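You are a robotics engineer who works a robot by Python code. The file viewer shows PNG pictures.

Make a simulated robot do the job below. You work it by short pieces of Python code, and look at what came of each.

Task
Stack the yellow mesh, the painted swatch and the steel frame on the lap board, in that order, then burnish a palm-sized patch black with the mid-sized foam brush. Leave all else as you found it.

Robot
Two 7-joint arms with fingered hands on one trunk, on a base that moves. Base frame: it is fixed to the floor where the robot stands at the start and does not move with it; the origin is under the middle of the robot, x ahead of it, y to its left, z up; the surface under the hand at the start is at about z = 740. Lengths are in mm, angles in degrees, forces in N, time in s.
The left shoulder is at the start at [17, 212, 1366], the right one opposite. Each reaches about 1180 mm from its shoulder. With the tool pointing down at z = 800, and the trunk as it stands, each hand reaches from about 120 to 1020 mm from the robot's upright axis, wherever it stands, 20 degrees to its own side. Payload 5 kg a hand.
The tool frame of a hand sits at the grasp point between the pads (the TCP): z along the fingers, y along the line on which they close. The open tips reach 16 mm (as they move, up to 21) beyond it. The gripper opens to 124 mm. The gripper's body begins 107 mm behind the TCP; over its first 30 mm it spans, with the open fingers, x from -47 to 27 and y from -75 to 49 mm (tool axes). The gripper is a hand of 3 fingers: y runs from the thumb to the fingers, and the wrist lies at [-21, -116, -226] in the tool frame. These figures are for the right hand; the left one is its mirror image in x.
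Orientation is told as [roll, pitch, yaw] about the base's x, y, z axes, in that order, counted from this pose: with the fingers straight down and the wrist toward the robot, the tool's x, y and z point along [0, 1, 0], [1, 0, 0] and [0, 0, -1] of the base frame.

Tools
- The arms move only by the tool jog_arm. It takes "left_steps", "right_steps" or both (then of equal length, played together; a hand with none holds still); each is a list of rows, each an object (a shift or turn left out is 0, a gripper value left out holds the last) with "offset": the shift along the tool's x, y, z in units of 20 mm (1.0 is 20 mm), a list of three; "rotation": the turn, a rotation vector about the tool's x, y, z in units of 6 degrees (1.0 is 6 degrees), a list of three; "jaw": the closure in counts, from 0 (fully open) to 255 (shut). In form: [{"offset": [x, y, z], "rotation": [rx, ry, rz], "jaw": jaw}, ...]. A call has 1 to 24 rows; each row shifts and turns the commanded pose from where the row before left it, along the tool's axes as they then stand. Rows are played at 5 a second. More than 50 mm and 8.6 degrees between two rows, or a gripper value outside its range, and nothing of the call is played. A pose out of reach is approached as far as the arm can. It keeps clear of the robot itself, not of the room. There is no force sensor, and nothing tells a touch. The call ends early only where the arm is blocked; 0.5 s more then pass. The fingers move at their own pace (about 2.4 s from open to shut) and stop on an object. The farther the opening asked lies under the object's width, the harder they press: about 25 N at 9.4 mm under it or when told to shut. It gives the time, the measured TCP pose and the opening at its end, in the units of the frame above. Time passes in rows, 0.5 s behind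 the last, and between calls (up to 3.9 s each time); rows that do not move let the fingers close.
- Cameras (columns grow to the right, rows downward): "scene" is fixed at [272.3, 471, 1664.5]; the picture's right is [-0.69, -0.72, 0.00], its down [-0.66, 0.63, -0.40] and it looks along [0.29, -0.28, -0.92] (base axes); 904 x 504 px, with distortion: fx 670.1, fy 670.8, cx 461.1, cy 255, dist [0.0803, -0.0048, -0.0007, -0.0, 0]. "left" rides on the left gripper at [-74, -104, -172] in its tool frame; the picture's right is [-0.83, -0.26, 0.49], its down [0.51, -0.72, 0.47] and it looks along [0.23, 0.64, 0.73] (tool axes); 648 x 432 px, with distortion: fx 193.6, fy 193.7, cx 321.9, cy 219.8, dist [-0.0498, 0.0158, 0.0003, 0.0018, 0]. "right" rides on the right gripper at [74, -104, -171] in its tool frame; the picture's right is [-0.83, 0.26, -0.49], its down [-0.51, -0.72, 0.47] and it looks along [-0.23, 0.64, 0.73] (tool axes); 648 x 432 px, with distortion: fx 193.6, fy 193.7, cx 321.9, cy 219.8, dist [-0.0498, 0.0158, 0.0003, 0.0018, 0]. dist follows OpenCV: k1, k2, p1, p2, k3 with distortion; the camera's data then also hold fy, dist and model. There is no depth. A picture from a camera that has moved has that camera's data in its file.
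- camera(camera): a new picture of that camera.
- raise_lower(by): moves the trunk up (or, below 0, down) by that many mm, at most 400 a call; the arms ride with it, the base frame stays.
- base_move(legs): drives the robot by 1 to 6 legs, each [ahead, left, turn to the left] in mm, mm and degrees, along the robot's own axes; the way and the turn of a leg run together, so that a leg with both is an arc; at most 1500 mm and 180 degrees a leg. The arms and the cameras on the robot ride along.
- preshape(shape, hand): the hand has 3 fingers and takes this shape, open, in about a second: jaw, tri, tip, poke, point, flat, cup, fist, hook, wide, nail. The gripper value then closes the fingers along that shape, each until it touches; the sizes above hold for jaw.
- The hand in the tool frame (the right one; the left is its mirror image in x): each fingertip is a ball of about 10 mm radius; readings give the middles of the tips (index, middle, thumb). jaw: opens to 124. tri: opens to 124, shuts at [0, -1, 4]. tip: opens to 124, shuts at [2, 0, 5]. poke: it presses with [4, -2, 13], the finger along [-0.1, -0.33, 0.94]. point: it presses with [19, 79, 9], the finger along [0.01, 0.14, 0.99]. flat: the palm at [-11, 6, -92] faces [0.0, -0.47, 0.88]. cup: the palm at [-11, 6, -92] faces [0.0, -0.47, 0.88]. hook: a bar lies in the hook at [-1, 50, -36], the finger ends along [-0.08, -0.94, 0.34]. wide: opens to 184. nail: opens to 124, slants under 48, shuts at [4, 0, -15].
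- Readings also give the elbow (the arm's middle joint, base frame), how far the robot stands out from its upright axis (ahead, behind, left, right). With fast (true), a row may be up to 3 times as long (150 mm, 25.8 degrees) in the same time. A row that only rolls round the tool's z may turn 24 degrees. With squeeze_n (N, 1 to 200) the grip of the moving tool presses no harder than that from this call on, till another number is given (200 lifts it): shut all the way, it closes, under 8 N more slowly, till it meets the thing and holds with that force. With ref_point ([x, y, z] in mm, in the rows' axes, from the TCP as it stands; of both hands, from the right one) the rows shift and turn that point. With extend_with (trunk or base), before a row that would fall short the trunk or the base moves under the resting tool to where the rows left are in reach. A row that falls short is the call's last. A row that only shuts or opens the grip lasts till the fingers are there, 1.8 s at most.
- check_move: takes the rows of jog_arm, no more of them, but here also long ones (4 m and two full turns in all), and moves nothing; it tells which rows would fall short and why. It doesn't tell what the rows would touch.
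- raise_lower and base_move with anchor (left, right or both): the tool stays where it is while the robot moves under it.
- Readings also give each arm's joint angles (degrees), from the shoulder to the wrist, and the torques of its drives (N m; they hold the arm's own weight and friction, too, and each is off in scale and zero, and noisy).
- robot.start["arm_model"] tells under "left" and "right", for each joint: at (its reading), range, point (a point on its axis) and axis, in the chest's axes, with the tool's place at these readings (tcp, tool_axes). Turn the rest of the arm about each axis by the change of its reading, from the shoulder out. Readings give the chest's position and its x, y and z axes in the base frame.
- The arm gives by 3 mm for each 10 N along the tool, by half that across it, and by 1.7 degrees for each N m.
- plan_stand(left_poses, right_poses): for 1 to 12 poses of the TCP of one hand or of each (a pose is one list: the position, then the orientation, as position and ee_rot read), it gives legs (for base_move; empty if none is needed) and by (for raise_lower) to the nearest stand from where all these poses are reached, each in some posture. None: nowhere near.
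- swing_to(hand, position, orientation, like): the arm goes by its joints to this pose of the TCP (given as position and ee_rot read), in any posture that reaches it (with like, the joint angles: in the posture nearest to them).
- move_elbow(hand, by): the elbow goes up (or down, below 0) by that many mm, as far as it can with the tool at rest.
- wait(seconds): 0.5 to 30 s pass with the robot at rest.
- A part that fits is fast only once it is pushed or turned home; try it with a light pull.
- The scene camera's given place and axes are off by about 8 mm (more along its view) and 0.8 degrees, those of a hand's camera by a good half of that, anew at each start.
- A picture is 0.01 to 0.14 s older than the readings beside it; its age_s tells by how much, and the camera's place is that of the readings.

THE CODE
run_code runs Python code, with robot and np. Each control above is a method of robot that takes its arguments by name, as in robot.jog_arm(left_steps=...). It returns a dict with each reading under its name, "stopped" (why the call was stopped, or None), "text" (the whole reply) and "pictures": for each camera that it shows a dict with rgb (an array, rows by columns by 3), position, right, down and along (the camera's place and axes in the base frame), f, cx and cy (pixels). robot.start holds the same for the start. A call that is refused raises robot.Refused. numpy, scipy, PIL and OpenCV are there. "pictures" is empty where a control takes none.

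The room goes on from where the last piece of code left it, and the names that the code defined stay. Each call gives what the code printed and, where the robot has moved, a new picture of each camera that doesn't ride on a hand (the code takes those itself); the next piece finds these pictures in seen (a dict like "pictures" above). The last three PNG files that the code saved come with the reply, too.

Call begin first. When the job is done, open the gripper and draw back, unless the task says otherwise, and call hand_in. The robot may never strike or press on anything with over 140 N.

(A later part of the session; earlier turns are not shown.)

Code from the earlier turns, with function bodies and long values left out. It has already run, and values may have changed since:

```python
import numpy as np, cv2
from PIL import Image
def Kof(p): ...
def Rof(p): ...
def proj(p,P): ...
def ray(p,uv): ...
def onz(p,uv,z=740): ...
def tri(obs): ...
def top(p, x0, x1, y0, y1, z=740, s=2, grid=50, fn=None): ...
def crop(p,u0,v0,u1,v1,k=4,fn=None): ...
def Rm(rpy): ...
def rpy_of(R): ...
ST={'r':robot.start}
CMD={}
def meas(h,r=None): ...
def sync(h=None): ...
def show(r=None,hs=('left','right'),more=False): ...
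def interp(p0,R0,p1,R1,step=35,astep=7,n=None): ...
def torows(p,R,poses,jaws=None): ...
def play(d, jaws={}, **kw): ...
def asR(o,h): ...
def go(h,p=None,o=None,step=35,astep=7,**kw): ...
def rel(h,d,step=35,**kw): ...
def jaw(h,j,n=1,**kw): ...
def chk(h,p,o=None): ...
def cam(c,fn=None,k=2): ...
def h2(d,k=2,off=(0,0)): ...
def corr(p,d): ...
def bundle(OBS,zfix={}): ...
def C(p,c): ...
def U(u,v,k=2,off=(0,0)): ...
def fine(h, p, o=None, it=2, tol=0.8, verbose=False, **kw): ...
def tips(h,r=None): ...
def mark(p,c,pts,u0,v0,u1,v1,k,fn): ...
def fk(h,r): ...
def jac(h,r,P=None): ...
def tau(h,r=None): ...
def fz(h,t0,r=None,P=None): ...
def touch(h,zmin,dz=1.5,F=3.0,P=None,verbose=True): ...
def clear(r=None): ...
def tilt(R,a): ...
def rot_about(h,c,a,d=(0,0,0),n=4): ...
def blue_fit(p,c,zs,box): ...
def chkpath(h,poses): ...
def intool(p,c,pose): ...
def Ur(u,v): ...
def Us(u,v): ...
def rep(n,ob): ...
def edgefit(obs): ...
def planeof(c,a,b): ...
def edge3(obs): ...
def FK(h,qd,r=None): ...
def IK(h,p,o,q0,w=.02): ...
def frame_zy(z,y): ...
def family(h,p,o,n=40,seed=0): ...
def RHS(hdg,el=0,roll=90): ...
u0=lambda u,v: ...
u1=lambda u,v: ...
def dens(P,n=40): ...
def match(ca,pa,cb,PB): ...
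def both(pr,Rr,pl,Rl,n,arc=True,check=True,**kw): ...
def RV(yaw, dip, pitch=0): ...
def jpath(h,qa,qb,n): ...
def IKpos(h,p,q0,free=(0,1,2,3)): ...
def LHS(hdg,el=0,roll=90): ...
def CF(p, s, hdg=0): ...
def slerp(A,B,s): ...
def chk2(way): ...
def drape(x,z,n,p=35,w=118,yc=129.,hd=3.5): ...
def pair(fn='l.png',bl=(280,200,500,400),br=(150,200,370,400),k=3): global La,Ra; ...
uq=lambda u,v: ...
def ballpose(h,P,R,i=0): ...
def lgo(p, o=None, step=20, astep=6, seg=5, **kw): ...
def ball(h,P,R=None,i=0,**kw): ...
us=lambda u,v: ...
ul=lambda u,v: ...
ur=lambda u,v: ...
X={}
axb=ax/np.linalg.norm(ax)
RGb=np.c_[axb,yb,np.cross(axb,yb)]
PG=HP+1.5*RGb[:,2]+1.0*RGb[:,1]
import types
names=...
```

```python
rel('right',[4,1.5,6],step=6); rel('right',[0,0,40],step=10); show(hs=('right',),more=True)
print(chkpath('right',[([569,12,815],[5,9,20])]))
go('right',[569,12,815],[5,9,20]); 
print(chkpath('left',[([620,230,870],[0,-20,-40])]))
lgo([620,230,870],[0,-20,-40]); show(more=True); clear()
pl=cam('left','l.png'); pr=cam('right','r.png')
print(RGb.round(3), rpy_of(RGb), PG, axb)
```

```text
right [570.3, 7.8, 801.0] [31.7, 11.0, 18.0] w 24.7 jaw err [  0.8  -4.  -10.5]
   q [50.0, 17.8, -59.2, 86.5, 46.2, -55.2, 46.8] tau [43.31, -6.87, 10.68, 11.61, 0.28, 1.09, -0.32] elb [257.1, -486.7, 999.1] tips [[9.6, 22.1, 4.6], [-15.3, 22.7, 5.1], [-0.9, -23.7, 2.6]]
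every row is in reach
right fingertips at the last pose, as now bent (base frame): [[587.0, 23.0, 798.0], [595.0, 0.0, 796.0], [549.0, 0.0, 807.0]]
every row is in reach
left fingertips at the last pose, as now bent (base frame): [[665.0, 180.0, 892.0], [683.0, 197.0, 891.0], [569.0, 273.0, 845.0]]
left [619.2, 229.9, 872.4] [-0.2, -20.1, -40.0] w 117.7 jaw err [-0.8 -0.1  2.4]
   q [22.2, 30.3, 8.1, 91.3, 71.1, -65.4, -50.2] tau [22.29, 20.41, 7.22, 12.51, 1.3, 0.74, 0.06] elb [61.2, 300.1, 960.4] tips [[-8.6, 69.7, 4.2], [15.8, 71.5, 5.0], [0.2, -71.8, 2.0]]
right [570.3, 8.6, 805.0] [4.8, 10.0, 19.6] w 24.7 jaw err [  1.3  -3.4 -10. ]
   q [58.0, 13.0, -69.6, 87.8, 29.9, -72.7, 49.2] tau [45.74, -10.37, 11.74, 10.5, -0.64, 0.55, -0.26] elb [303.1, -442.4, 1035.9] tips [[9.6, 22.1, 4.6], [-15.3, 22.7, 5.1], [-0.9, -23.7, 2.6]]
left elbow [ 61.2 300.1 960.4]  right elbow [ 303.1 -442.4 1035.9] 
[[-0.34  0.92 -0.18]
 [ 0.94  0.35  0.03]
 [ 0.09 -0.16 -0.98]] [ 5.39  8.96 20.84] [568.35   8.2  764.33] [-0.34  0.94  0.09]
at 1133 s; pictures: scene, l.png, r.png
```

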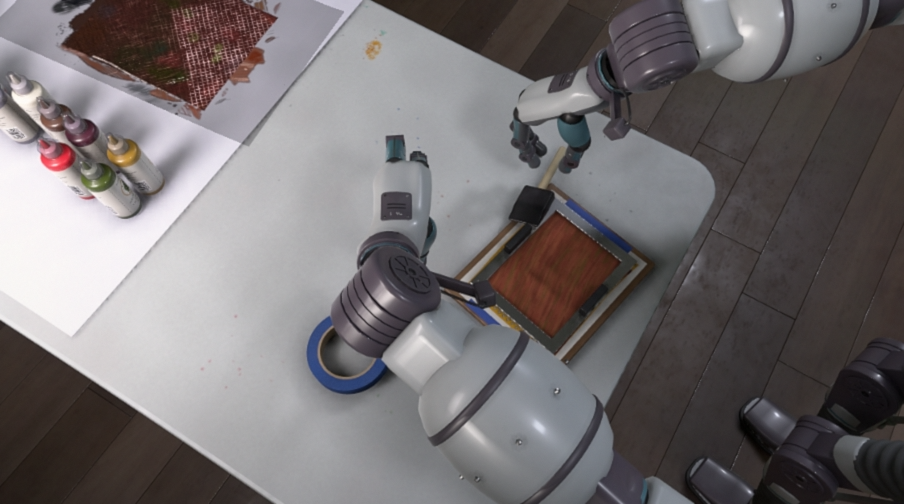

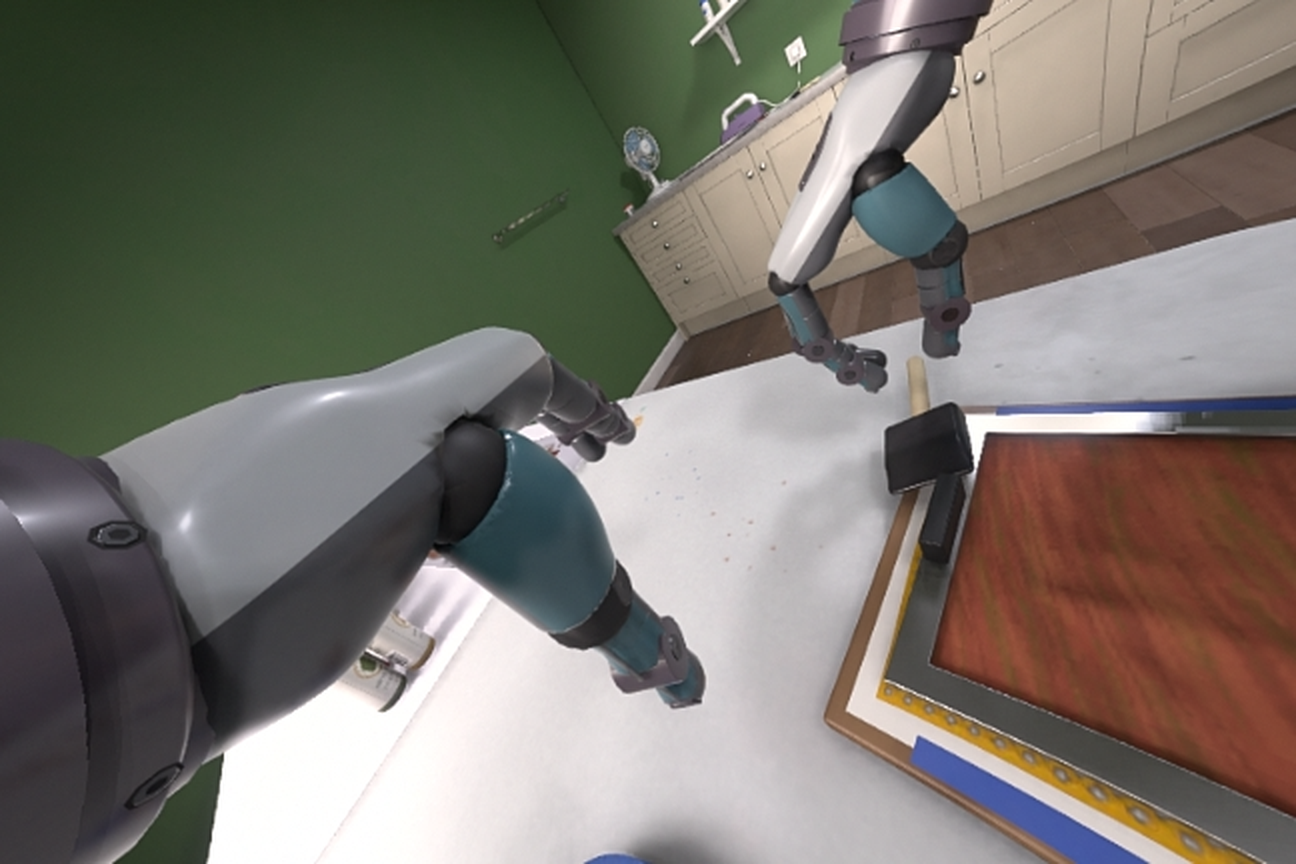

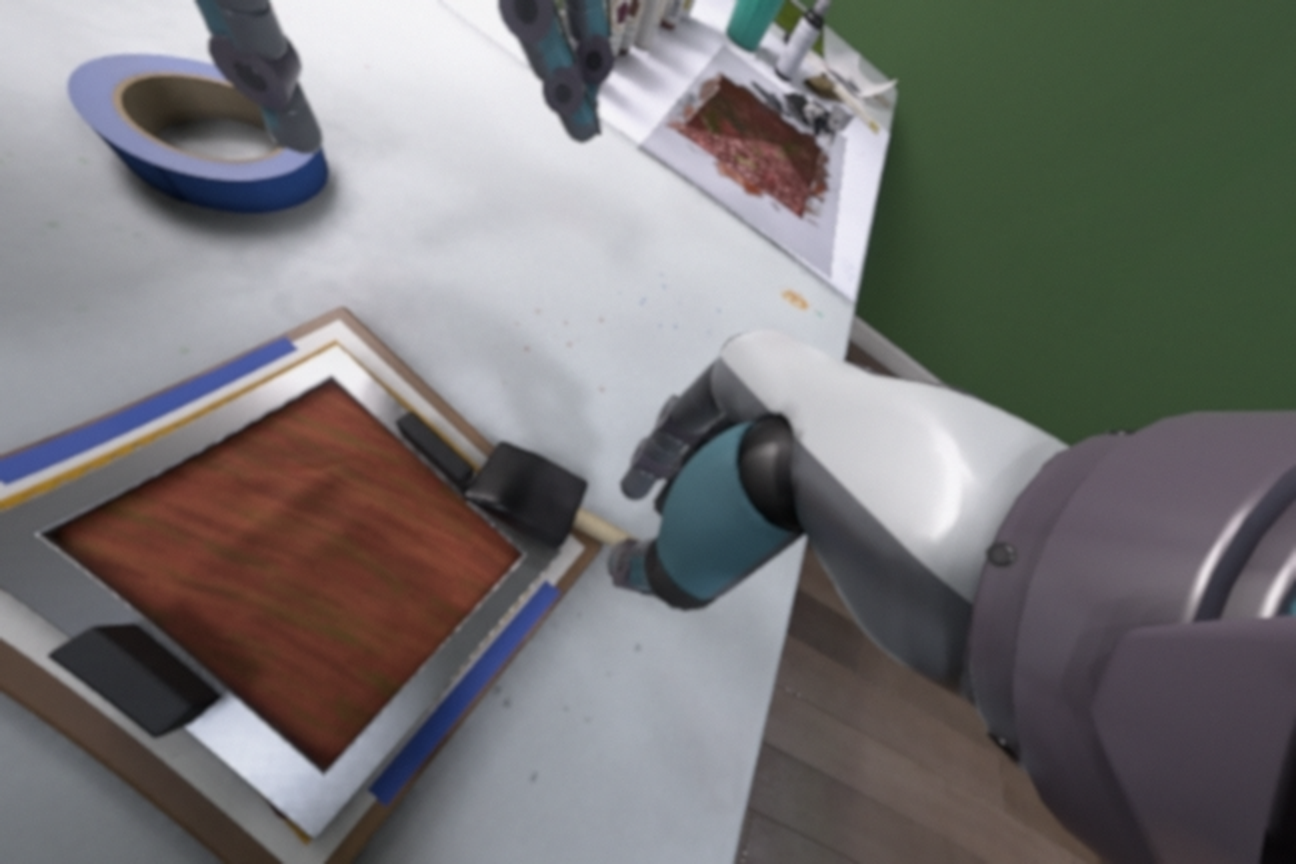

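```python
sync()
print({k:np.round(v,1) for k,v in X.items()} if isinstance(X,dict) else X)
ps=seen['scene']
pts=[X['end'],X['end']+90*axb,(557.1,103,767.5),(514.9,86.8,781.7)]
mark(ps,'scene',pts,480,120,600,250,8,'a.png')
mark(pl,'left',pts,420,160,510,290,8,'b.png')
mark(pr,'right',pts,210,200,340,300,8,'c.png')
```

```text
{'end': array([587.8, -47.4, 760.5]), 'back far': array([579.3,  46.1, 768.1]), 'back near': array([538.7,  29.8, 782.6]), 'tip far': array([557.1, 103. , 767.5]), 'tip near': array([514.9,  86.8, 781.7])}
at 1133 s; pictures: a.png, b.png, c.png
```

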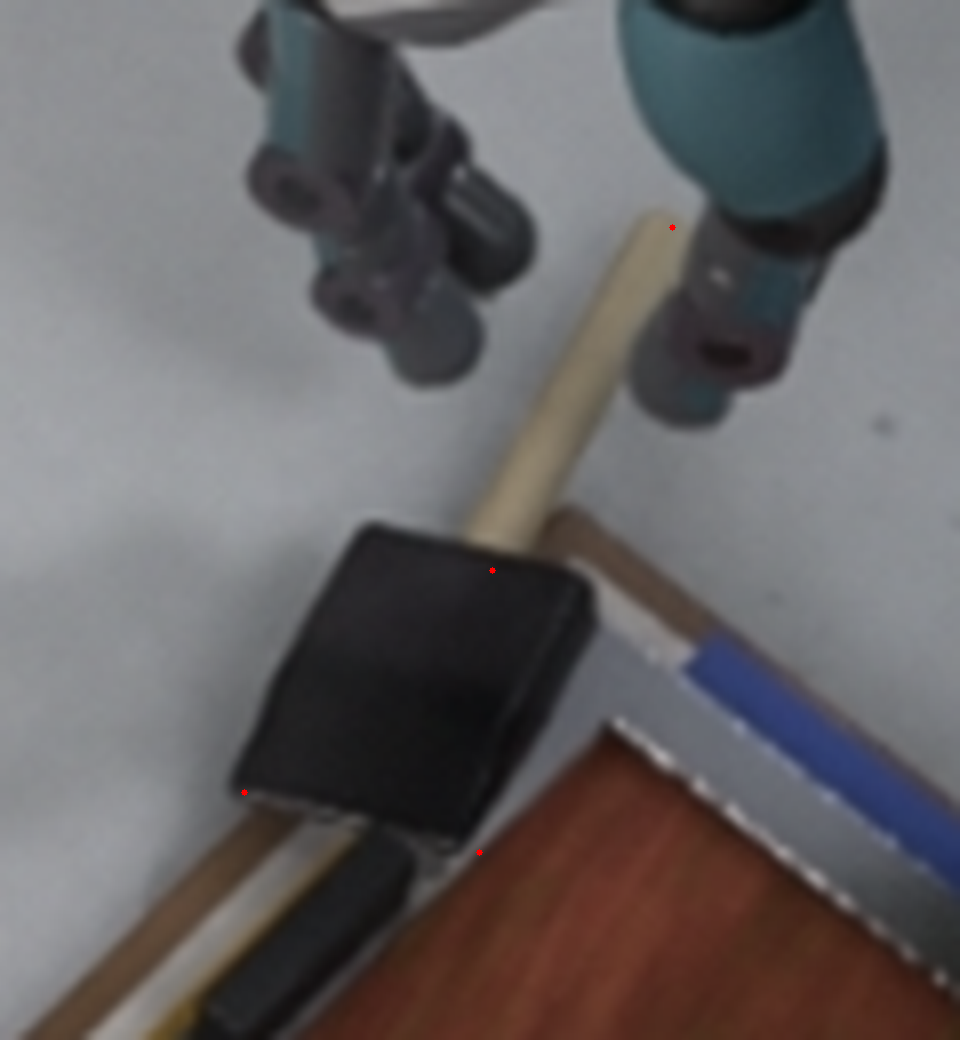

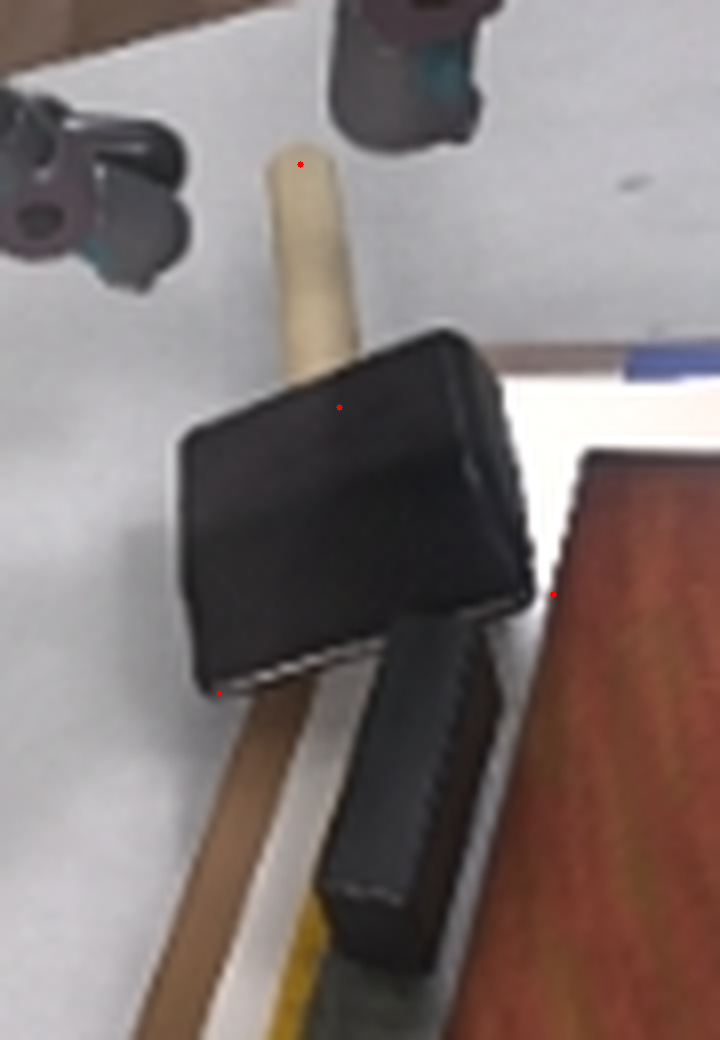

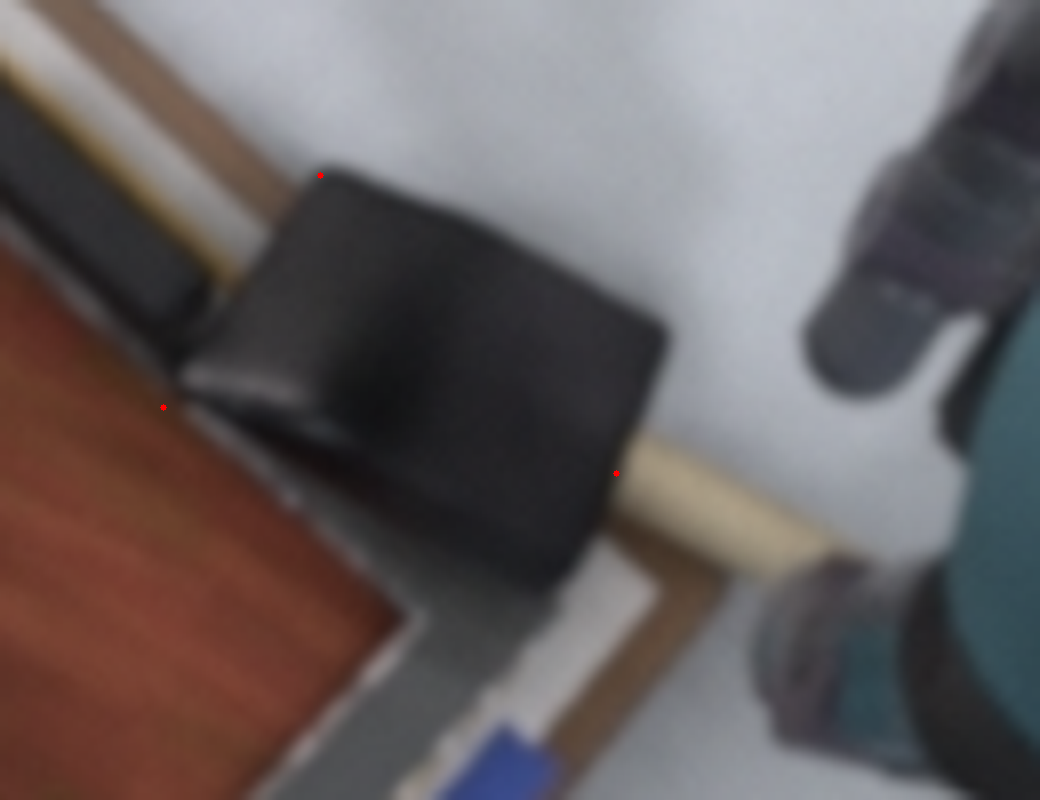

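```python
cs,cl,cr=C(ps,'scene'),C(pl,'left'),C(pr,'right')
us=lambda u,v:U(u,v,8,(480,120)); ul=lambda u,v:U(u,v,8,(420,160)); ur=lambda u,v:U(u,v,8,(210,200))
X2={}
for k,obs in {'end':[(cs,us(661,224)),(cl,ul(299,163))],
 'tip far':[(cs,us(238,785)),(cl,ul(210,690)),(cr,ur(324,172))],
 'tip near':[(cs,us(455,846)),(cl,ul(530,598)),(cr,ur(186,380))]}.items():
    X2[k],e=tri(obs); print(k,X2[k].round(1),e)
def plane(c,uv1,uv2):
    n=np.cross(ray(c,uv1)[0],ray(c,uv2)[0]); n/=np.linalg.norm(n); return n,n@np.array(c['position'])
Pl=[plane(cs,us(661,224),us(503,540)),plane(cl,ul(300,175),ul(321,365)),plane(cr,ur(640,472),ur(790,553))]
for yy in (-45,-20,0,10,20,35):
    A=np.array([[n[0],n[2]] for n,d in Pl]); b=np.array([d-n[1]*yy for n,d in Pl]); s=np.linalg.lstsq(A,b,rcond=None)[0]; print(yy,s.round(1),(A@s-b).round(1))
tm=(X2['tip far']+X2['tip near'])/2; a=tm-X2['end']; print(np.linalg.norm(a),a/np.linalg.norm(a), X2['tip far']-X2['tip near'])
```

```text
end [588.3 -45.7 762.2] [array([0.5, 0.3]), array([-0.7,  0.1])]
tip far [558.4 103.  768. ] [array([0.2, 0.3]), array([0.1, 0. ]), array([ 0.4, -0.4])]
tip near [518.7  88.  781.1] [array([ 0.5, -0.2]), array([-1.4,  0.3]), array([-0.7,  0.4])]
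-45 [589.1 753.9] [-1.   0.9 -0.1]
-20 [579.7 759.1] [-0.5  0.5 -0. ]
0 [572.2 763.3] [-0.1  0.1 -0. ]
10 [568.5 765.4] [ 0.1 -0.1  0. ]
20 [564.7 767.5] [ 0.3 -0.3  0. ]
35 [559.1 770.7] [ 0.6 -0.5  0. ]
150.2219771339496 [-0.33  0.94  0.08] [ 39.68  14.99 -13.09]
at 1133 s; pictures: none, as the robot has not moved
```

```python
PG=np.array([569.0,8.2,764.2])
fine('right',PG+[0,0,28],RGb,verbose=True); show(hs=('right',))
fine('right',PG+[0,0,8],RGb,verbose=True); t0=tau('right')
for i in range(4):
    rel('right',[0,0,-2]); print(ST['r']['right_position'],round(fz('right',t0),1))
show(hs=('right',),more=True); print(tips('right').round(1))
pl=cam('left'); pr=cam('right')
crop(pl,410,150,520,290,8,'a.png'); crop(pr,220,180,380,320,7,'b.png')
```

```text
fine [ 1.  -1.2 -1. ] 0.37
  fine [-1.5  0.1  2.9] 0.33
right [569.5, 7.0, 790.4] [5.5, 9.5, 21.0] w 24.7 jaw err [ 0.5 -1.2 -1.8]
  fine [1.6 1.3 0. ] 0.47
  fine [-0.7 -1.4  0.5] 0.38
[568.0, 8.8, 770.0] 0.9
[568.7, 8.3, 766.2] -1.9
[569.3, 7.9, 764.2] -0.1
[567.8, 7.1, 761.5] -0.5
right [567.8, 7.1, 761.5] [5.4, 9.0, 21.0] w 24.7 jaw err [-1.2 -1.1 -2.7]
   q [55.8, 13.0, -70.8, 84.6, 28.3, -66.8, 47.8] tau [43.91, -10.39, 11.74, 11.13, -0.55, 0.71, -0.39] elb [287.8, -445.2, 1024.6] tips [[9.6, 22.1, 4.6], [-15.3, 22.7, 5.1], [-0.9, -23.7, 2.6]]
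[[584.1  24.  754.4]
 [593.1   1.  751.5]
 [545.8  -2.  762.6]]
at 1143 s; pictures: scene, a.png, b.png
```

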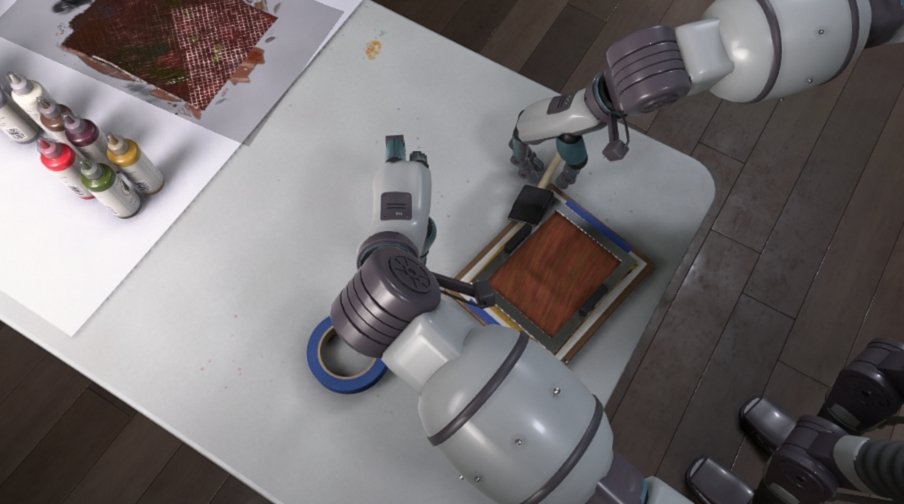

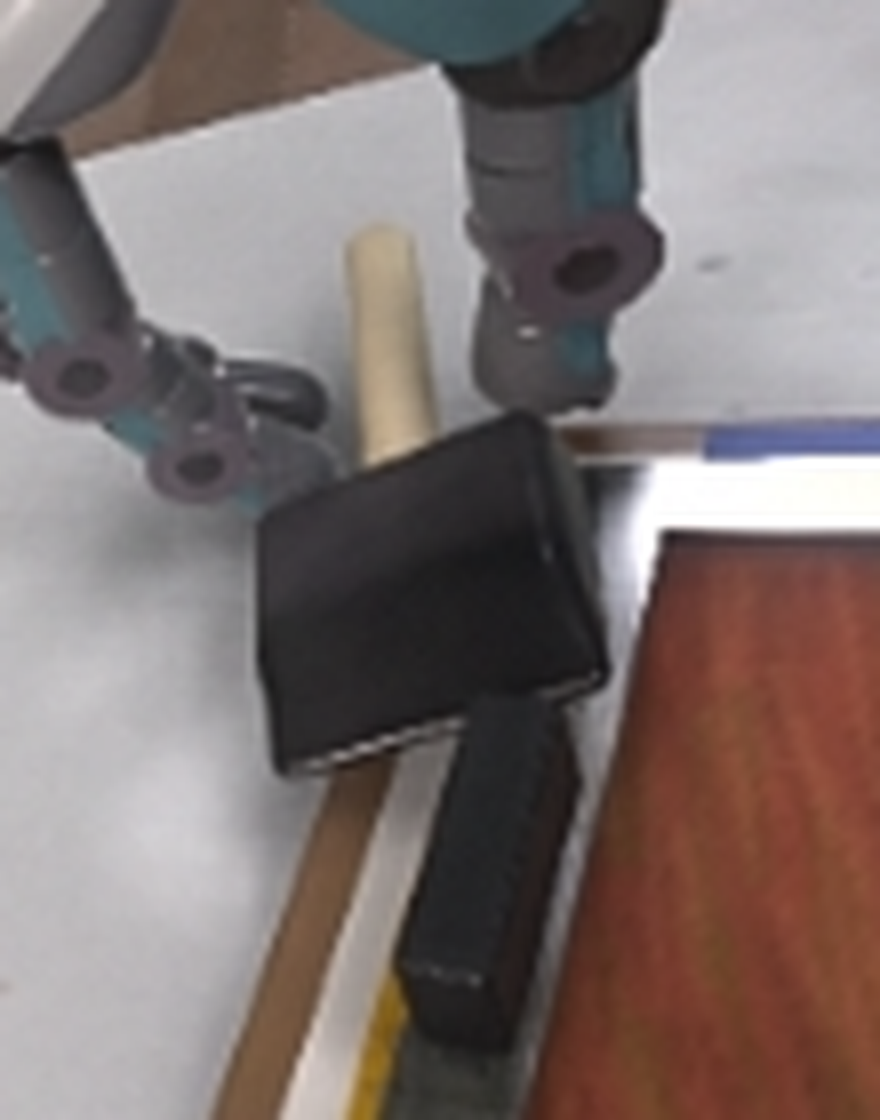

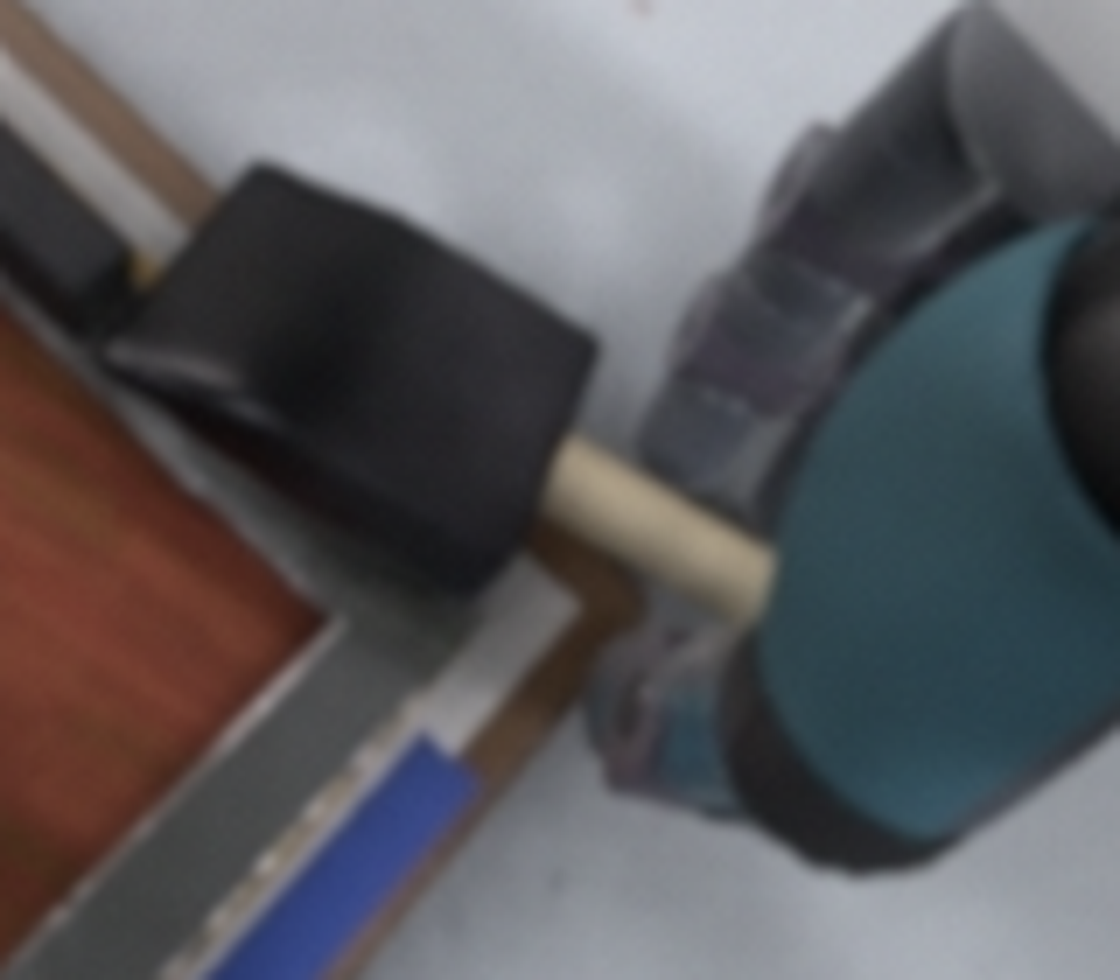

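```python
rel('right',[0.8,0.5,2]); show(hs=('right',))
for i in range(3):
    pm=meas('right')[0]
    if pm[2]>763.4: break
    rel('right',[0,0,1.0]); show(hs=('right',))
print(tips('right').round(1))
if 762.8<meas('right')[0][2]<766.5:
    jaw('right',255,1,squeeze_n=10); jaw('right',255,4); show(hs=('right',),more=True); print(tips('right').round(1))
pl=cam('left'); pr=cam('right')
crop(pl,410,150,520,290,8,'a.png'); crop(pr,220,180,380,320,7,'b.png')
```

```text
right [568.4, 8.4, 764.3] [5.4, 9.0, 21.0] w 24.7 jaw err [-1.4 -0.3 -1.9]
[[584.7  25.3 757.2]
 [593.7   2.3 754.3]
 [546.4  -0.7 765.4]]
right [568.3, 8.4, 764.2] [5.4, 9.0, 21.0] w 6.8 jaw err [-1.5 -0.3 -2. ]
   q [55.9, 13.0, -70.7, 84.7, 28.3, -67.0, 47.8] tau [43.46, -10.53, 11.95, 11.07, -0.45, 0.41, -0.38] elb [287.8, -442.3, 1020.3] tips [[8.4, 11.3, 5.0], [-14.7, 12.5, 4.1], [-0.2, -16.9, 4.0]]
[[574.9  20.4 758.3]
 [584.1  -0.8 756.8]
 [552.1   2.4 762.9]]
at 1150 s; pictures: scene, a.png, b.png
```

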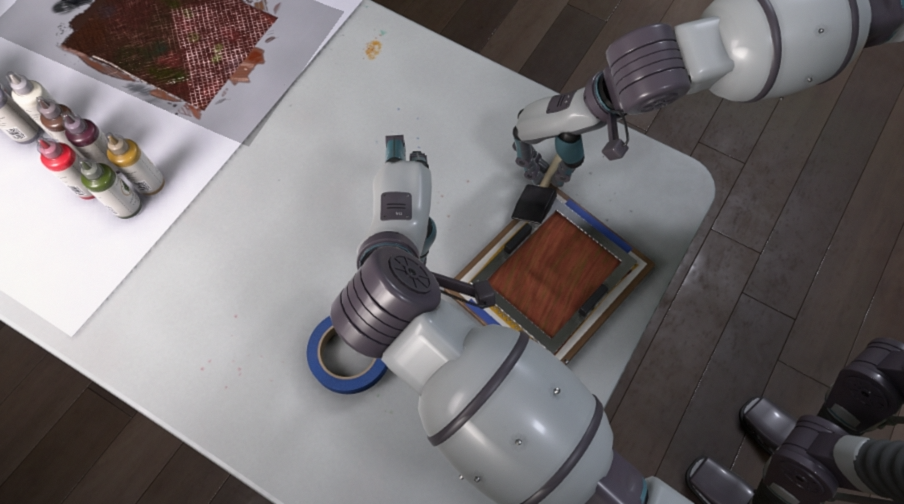

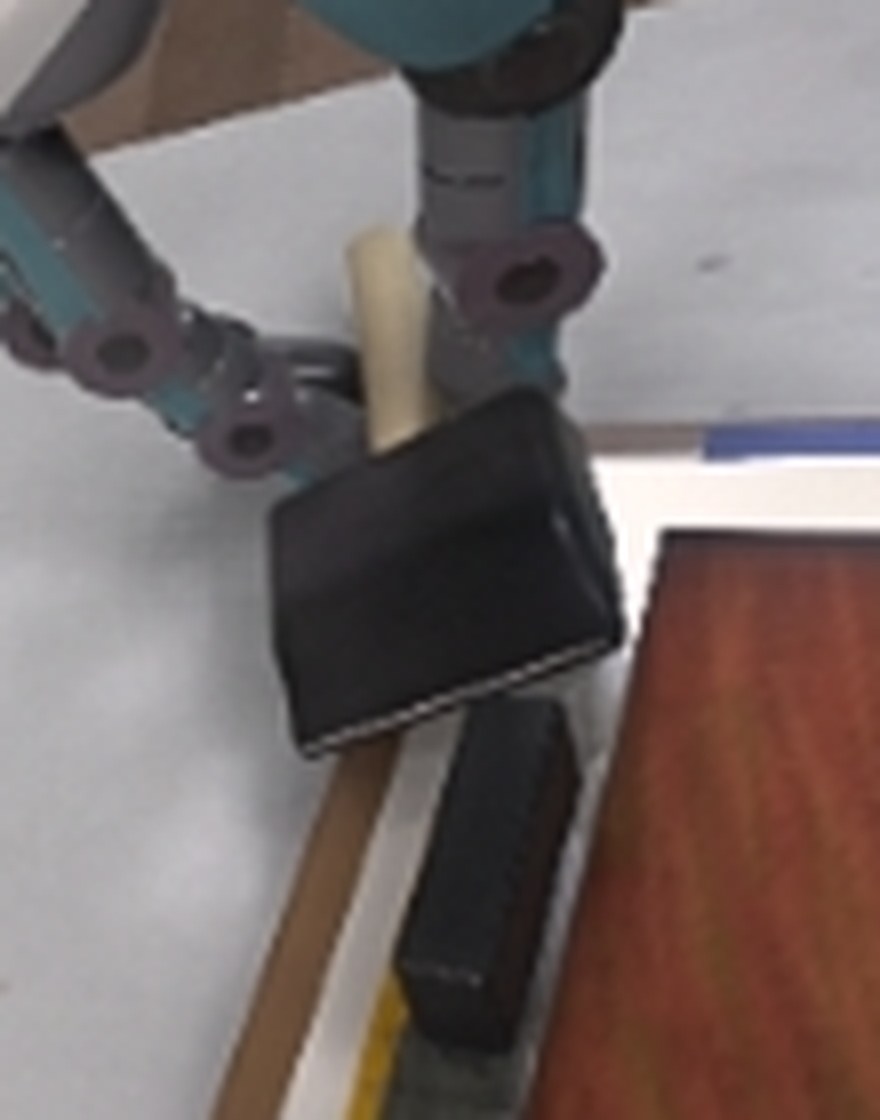

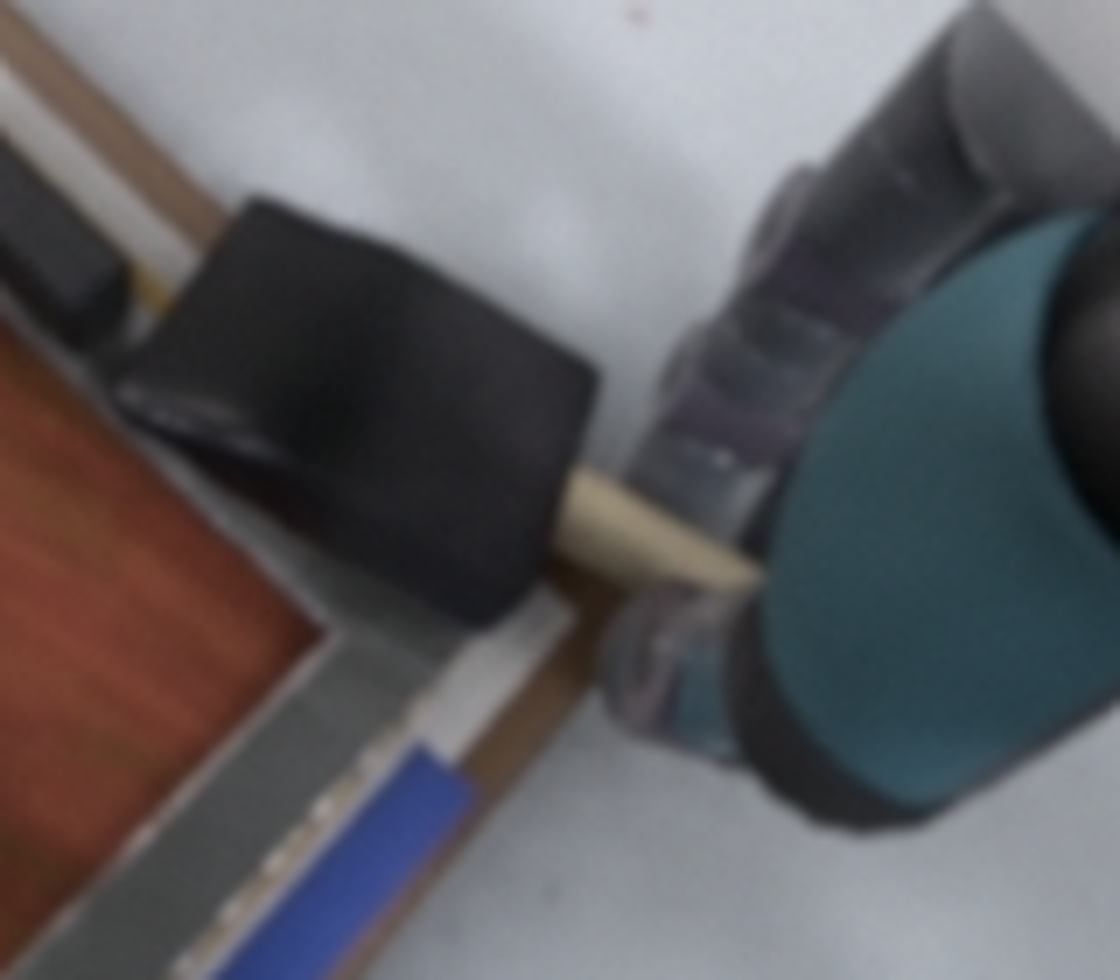

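```python
rel('right',[0,0,8],step=4); show(hs=('right',),more=True)
ims=[];imr=[]
for i in range(4):
    if i: ST['r']=robot.wait(seconds=10)
    r=ST['r']; print(r['clock'],r['right_width'],r['right_fingertips'],r['right_position'])
    pl=cam('left'); pr=cam('right')
    ims.append(np.array(crop(pl,420,150,510,260,4))); imr.append(np.array(crop(pr,225,195,345,295,3)))
    if r['right_width']<3: break
Image.fromarray(np.vstack([np.hstack(ims),np.hstack(imr)])).save('a.png')
```

```text
right [570.3, 9.1, 771.6] [5.4, 9.0, 21.0] w 7.0 jaw err [ 0.5  0.4 -2.6]
   q [56.2, 13.0, -70.4, 85.2, 28.6, -67.7, 47.7] tau [45.72, -10.73, 11.78, 10.38, -0.51, 0.64, -0.51] elb [289.5, -446.2, 1023.7] tips [[8.4, 11.3, 5.0], [-14.7, 12.5, 4.1], [-0.3, -16.9, 4.5]]
1153.4 7.0 [[8.4, 11.3, 5.0], [-14.7, 12.5, 4.1], [-0.3, -16.9, 4.5]] [570.3, 9.1, 771.6]
1163.8 5.5 [[7.5, 11.9, 5.4], [-15.1, 11.8, 5.2], [-0.7, -16.0, 3.9]] [570.7, 9.2, 771.9]
1174.3 5.6 [[7.5, 11.9, 5.4], [-15.1, 11.8, 5.2], [-0.7, -16.0, 3.9]] [570.7, 9.2, 771.9]
1184.8 5.6 [[7.5, 11.9, 5.4], [-15.1, 11.8, 5.2], [-0.7, -16.0, 3.9]] [570.7, 9.2, 772.0]
at 1185 s; pictures: scene, a.png
```

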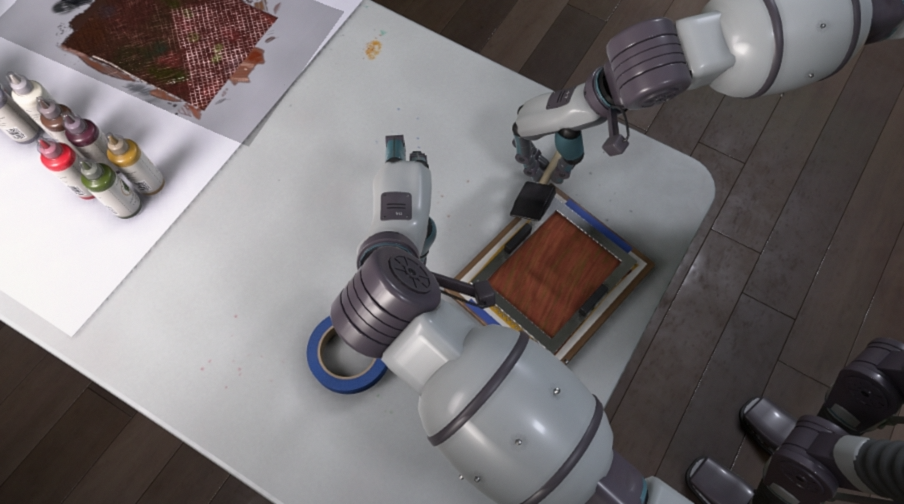

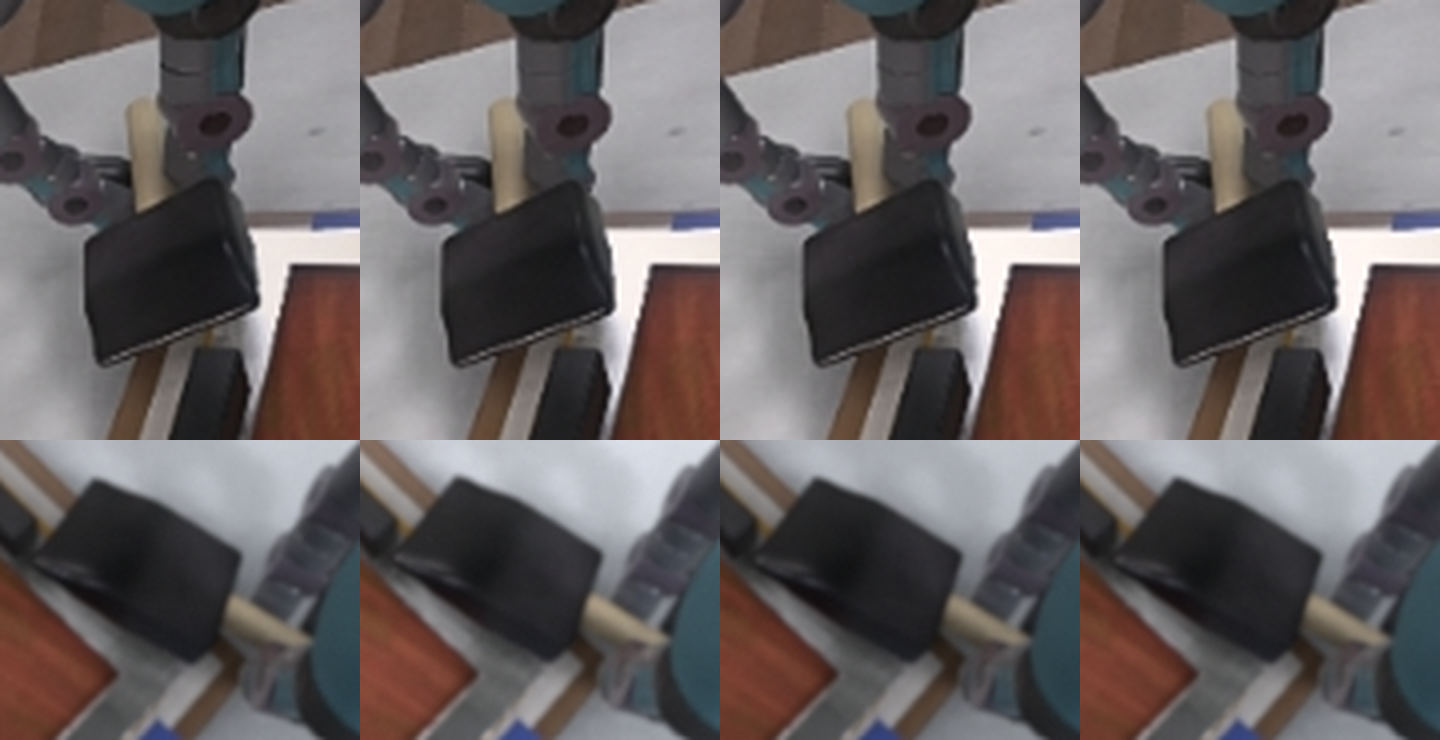

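```python
ps=seen['scene']
crop(ps,495,145,575,235,11,'a.png'); crop(pl,430,165,495,250,12,'b.png'); crop(pr,225,195,345,280,9,'c.png')
```

```text
at 1185 s; pictures: a.png, b.png, c.png
```

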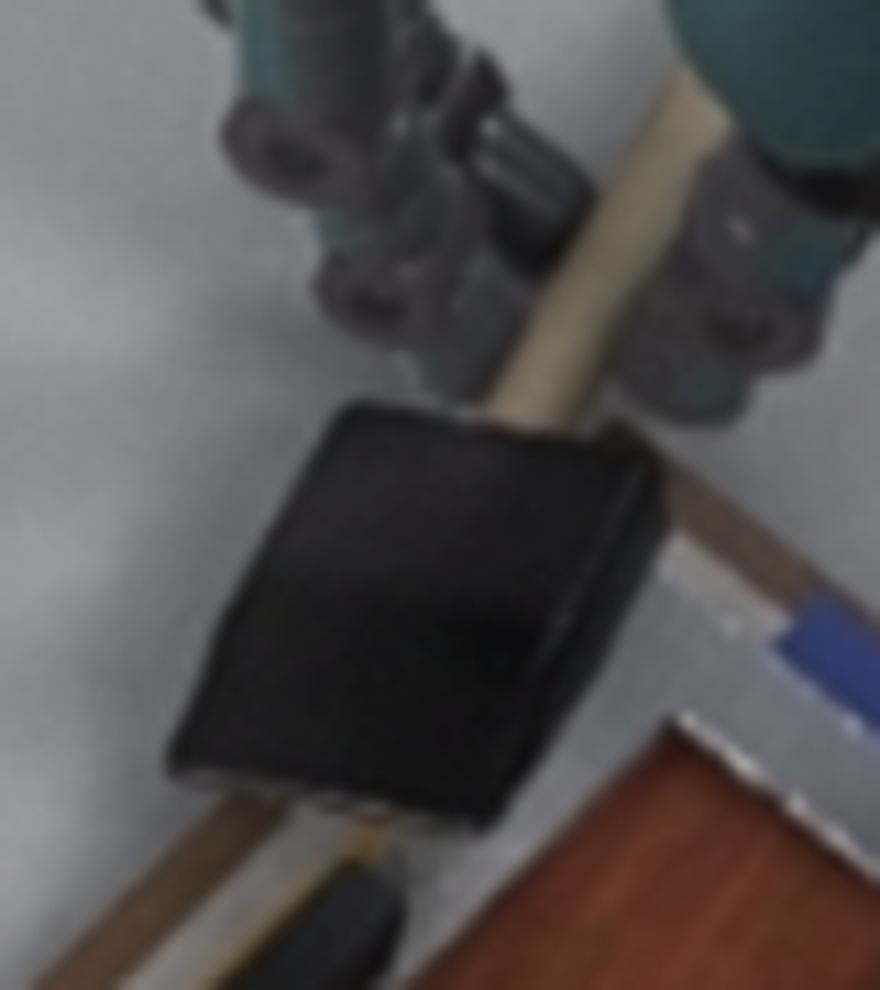

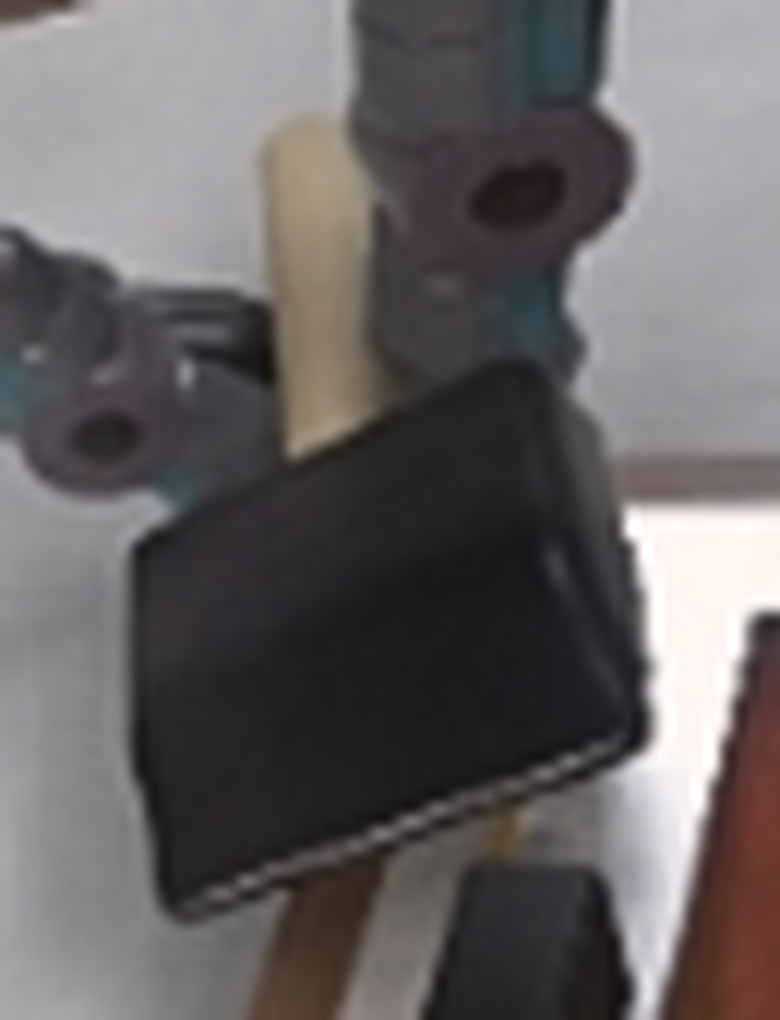

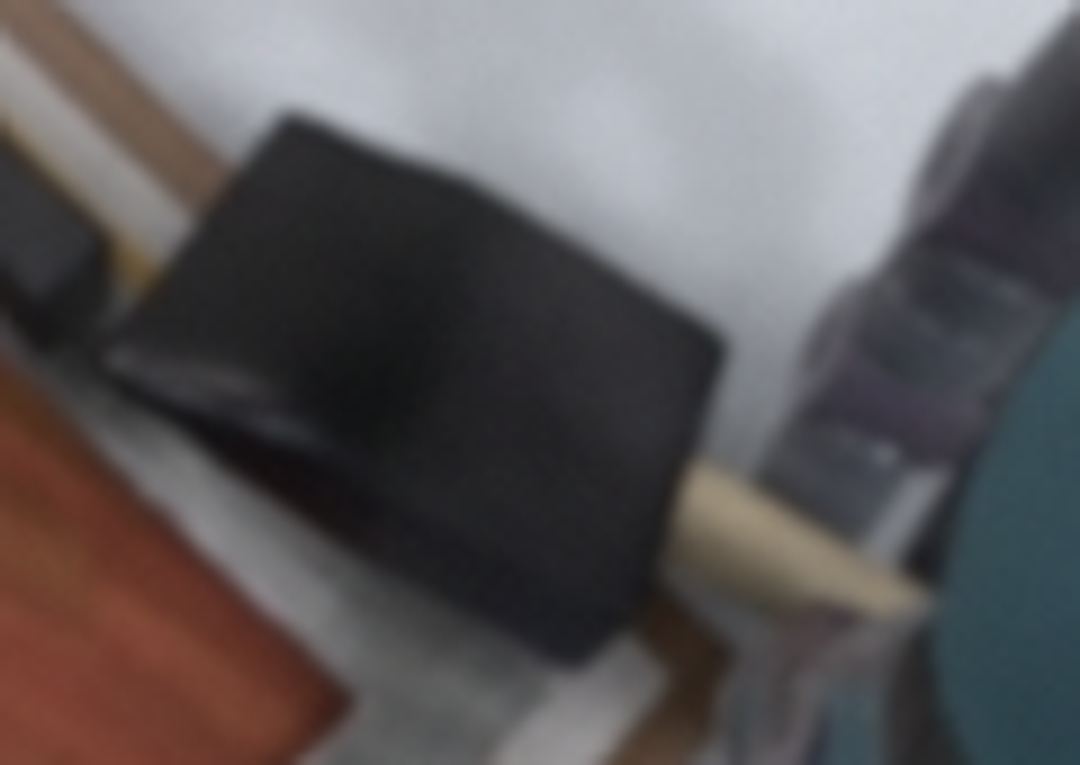

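```python
cs,cl,cr=C(ps,'scene'),C(pl,'left'),C(pr,'right')
us=lambda u,v:U(u,v,11,(495,145)); ul=lambda u,v:U(u,v,12,(430,165)); ur=lambda u,v:U(u,v,9,(225,195))
pT,RT=meas('right'); BT={}
for k,obs in {'tip far':[(cs,us(170,775)),(cl,ul(172,912)),(cr,ur(286,114))],
 'tip near':[(cs,us(482,828)),(cl,ul(642,738)),(cr,ur(104,360))],
 'back far top':[(cs,us(348,408)),(cl,ul(138,548)),(cr,ur(718,347))]}.items():
    Xk,e=tri(obs); BT[k]=RT.T@(Xk-pT); print(k,Xk.round(1),BT[k].round(1),e)
Pl=[plane(cs,us(705,100),us(535,415)),plane(cl,ul(312,160),ul(335,420))]
for yy in (-40,0,10,20,35):
    A=np.array([[n[0],n[2]] for n,d in Pl]); b=np.array([d-n[1]*yy for n,d in Pl]); s=np.linalg.solve(A,b); print(yy,s.round(1),(RT.T@(np.array([s[0],yy,s[1]])-pT)).round(1))
e=BT['tip far']-BT['tip near']; print(np.linalg.norm(e),e/np.linalg.norm(e),(BT['tip far']+BT['tip near'])/2)
```

```text
tip far [560.2 100.1 773.5] [88.7 22.3  3.2] [array([ 0.3, -0.8]), array([0.2, 0.7]), array([-0.3, -0.3])]
tip near [520.6  83.6 790.2] [ 88.4 -22.7  -6.7] [array([ 0.5, -0.3]), array([-0.8,  0.3]), array([-0.6,  0.2])]
back far top [581.9  43.1 773.5] [28.  22.1 -2.4] [array([ 0.5, -0.2]), array([0.4, 0.5]), array([ 0.5, -0.8])]
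-40 [579.9 815.9] [-45.2 -15.7 -46.4]
0 [575.9 751.1] [-12.3   4.8  19.4]
10 [574.9 734.9] [-4.1  9.9 35.8]
20 [573.9 718.6] [ 4.1 15.  52.3]
35 [572.4 694.3] [16.5 22.7 76.9]
46.030719198791175 [0.01 0.98 0.21] [88.56 -0.19 -1.75]
at 1185 s; pictures: none, as the robot has not moved
```

```python
TIPt=np.array([88.6,-0.2,-1.75])
bx_=np.array([1,0.02,0.]); bx_/=np.linalg.norm(bx_); by_=np.array([0,0.977,0.215]); by_-=bx_*(by_@bx_); by_/=np.linalg.norm(by_)
BF=np.stack([bx_,by_,np.cross(bx_,by_)],1)
def bpose(tip,yaw=3.3,dip=27,roll=0):
    R=RV(yaw,dip,roll)@BF.T
    return np.array(tip,float)-R@TIPt,R
def btip(r=None):
    p,R=meas('right',r); return p+R@TIPt
for t in [(434,160,757),(480,160,757),(434,70,757),(480,70,757)]:
    p,R=bpose(t); print(t,p.round(1),rpy_of(R).round(1),'cam',(p+R@[74,-104,-171]).round(0),'wrist',(p+R@[-21,-116,-226]).round(0))
for p,o in [((620,230,870),[0,-20,-40]),((640,320,880),[0,-20,-45])]:
    R=Rm(o); print('left cam',(p+R@[-74,-104,-172]).round(0),'wrist',(p+R@[21,-116,-226]).round(0))
sync('left'); lgo([640,320,880],[0,-20,-45]); clear()
print(chkpath('right',[(CMD['right'][0]+[0,0,20],CMD['right'][1]),bpose((480,125,800),3.3,10),bpose((457,125,780))]+[bpose(t) for t in [(434,160,757),(480,160,757),(434,70,757),(480,70,757)]]))
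pl=cam('left','l.png')
```

```text
(434, 160, 757) [440.9  80.8 796.1] [-27.7 -10.5  10. ] cam [294. 202. 892.] wrist [276. 140. 981.]
(480, 160, 757) [486.9  80.8 796.1] [-27.7 -10.5  10. ] cam [340. 202. 892.] wrist [322. 140. 981.]
(434, 70, 757) [440.9  -9.2 796.1] [-27.7 -10.5  10. ] cam [294. 112. 892.] wrist [276.  50. 981.]
(480, 70, 757) [486.9  -9.2 796.1] [-27.7 -10.5  10. ] cam [340. 112. 892.] wrist [322.  50. 981.]
left cam [453. 274. 996.] wrist [ 491.  366. 1043.]
left cam [ 477.  378. 1006.] wrist [ 523.  467. 1053.]
left elbow [106.2 334.9 997.2]  right elbow [ 289.5 -446.2 1023.7] 
every row is in reach
right fingertips at the last pose, as now bent (base frame): [[499.0, -1.0, 788.0], [501.0, -22.0, 799.0], [472.0, -13.0, 788.0]]
at 1189 s; pictures: scene, l.png
```

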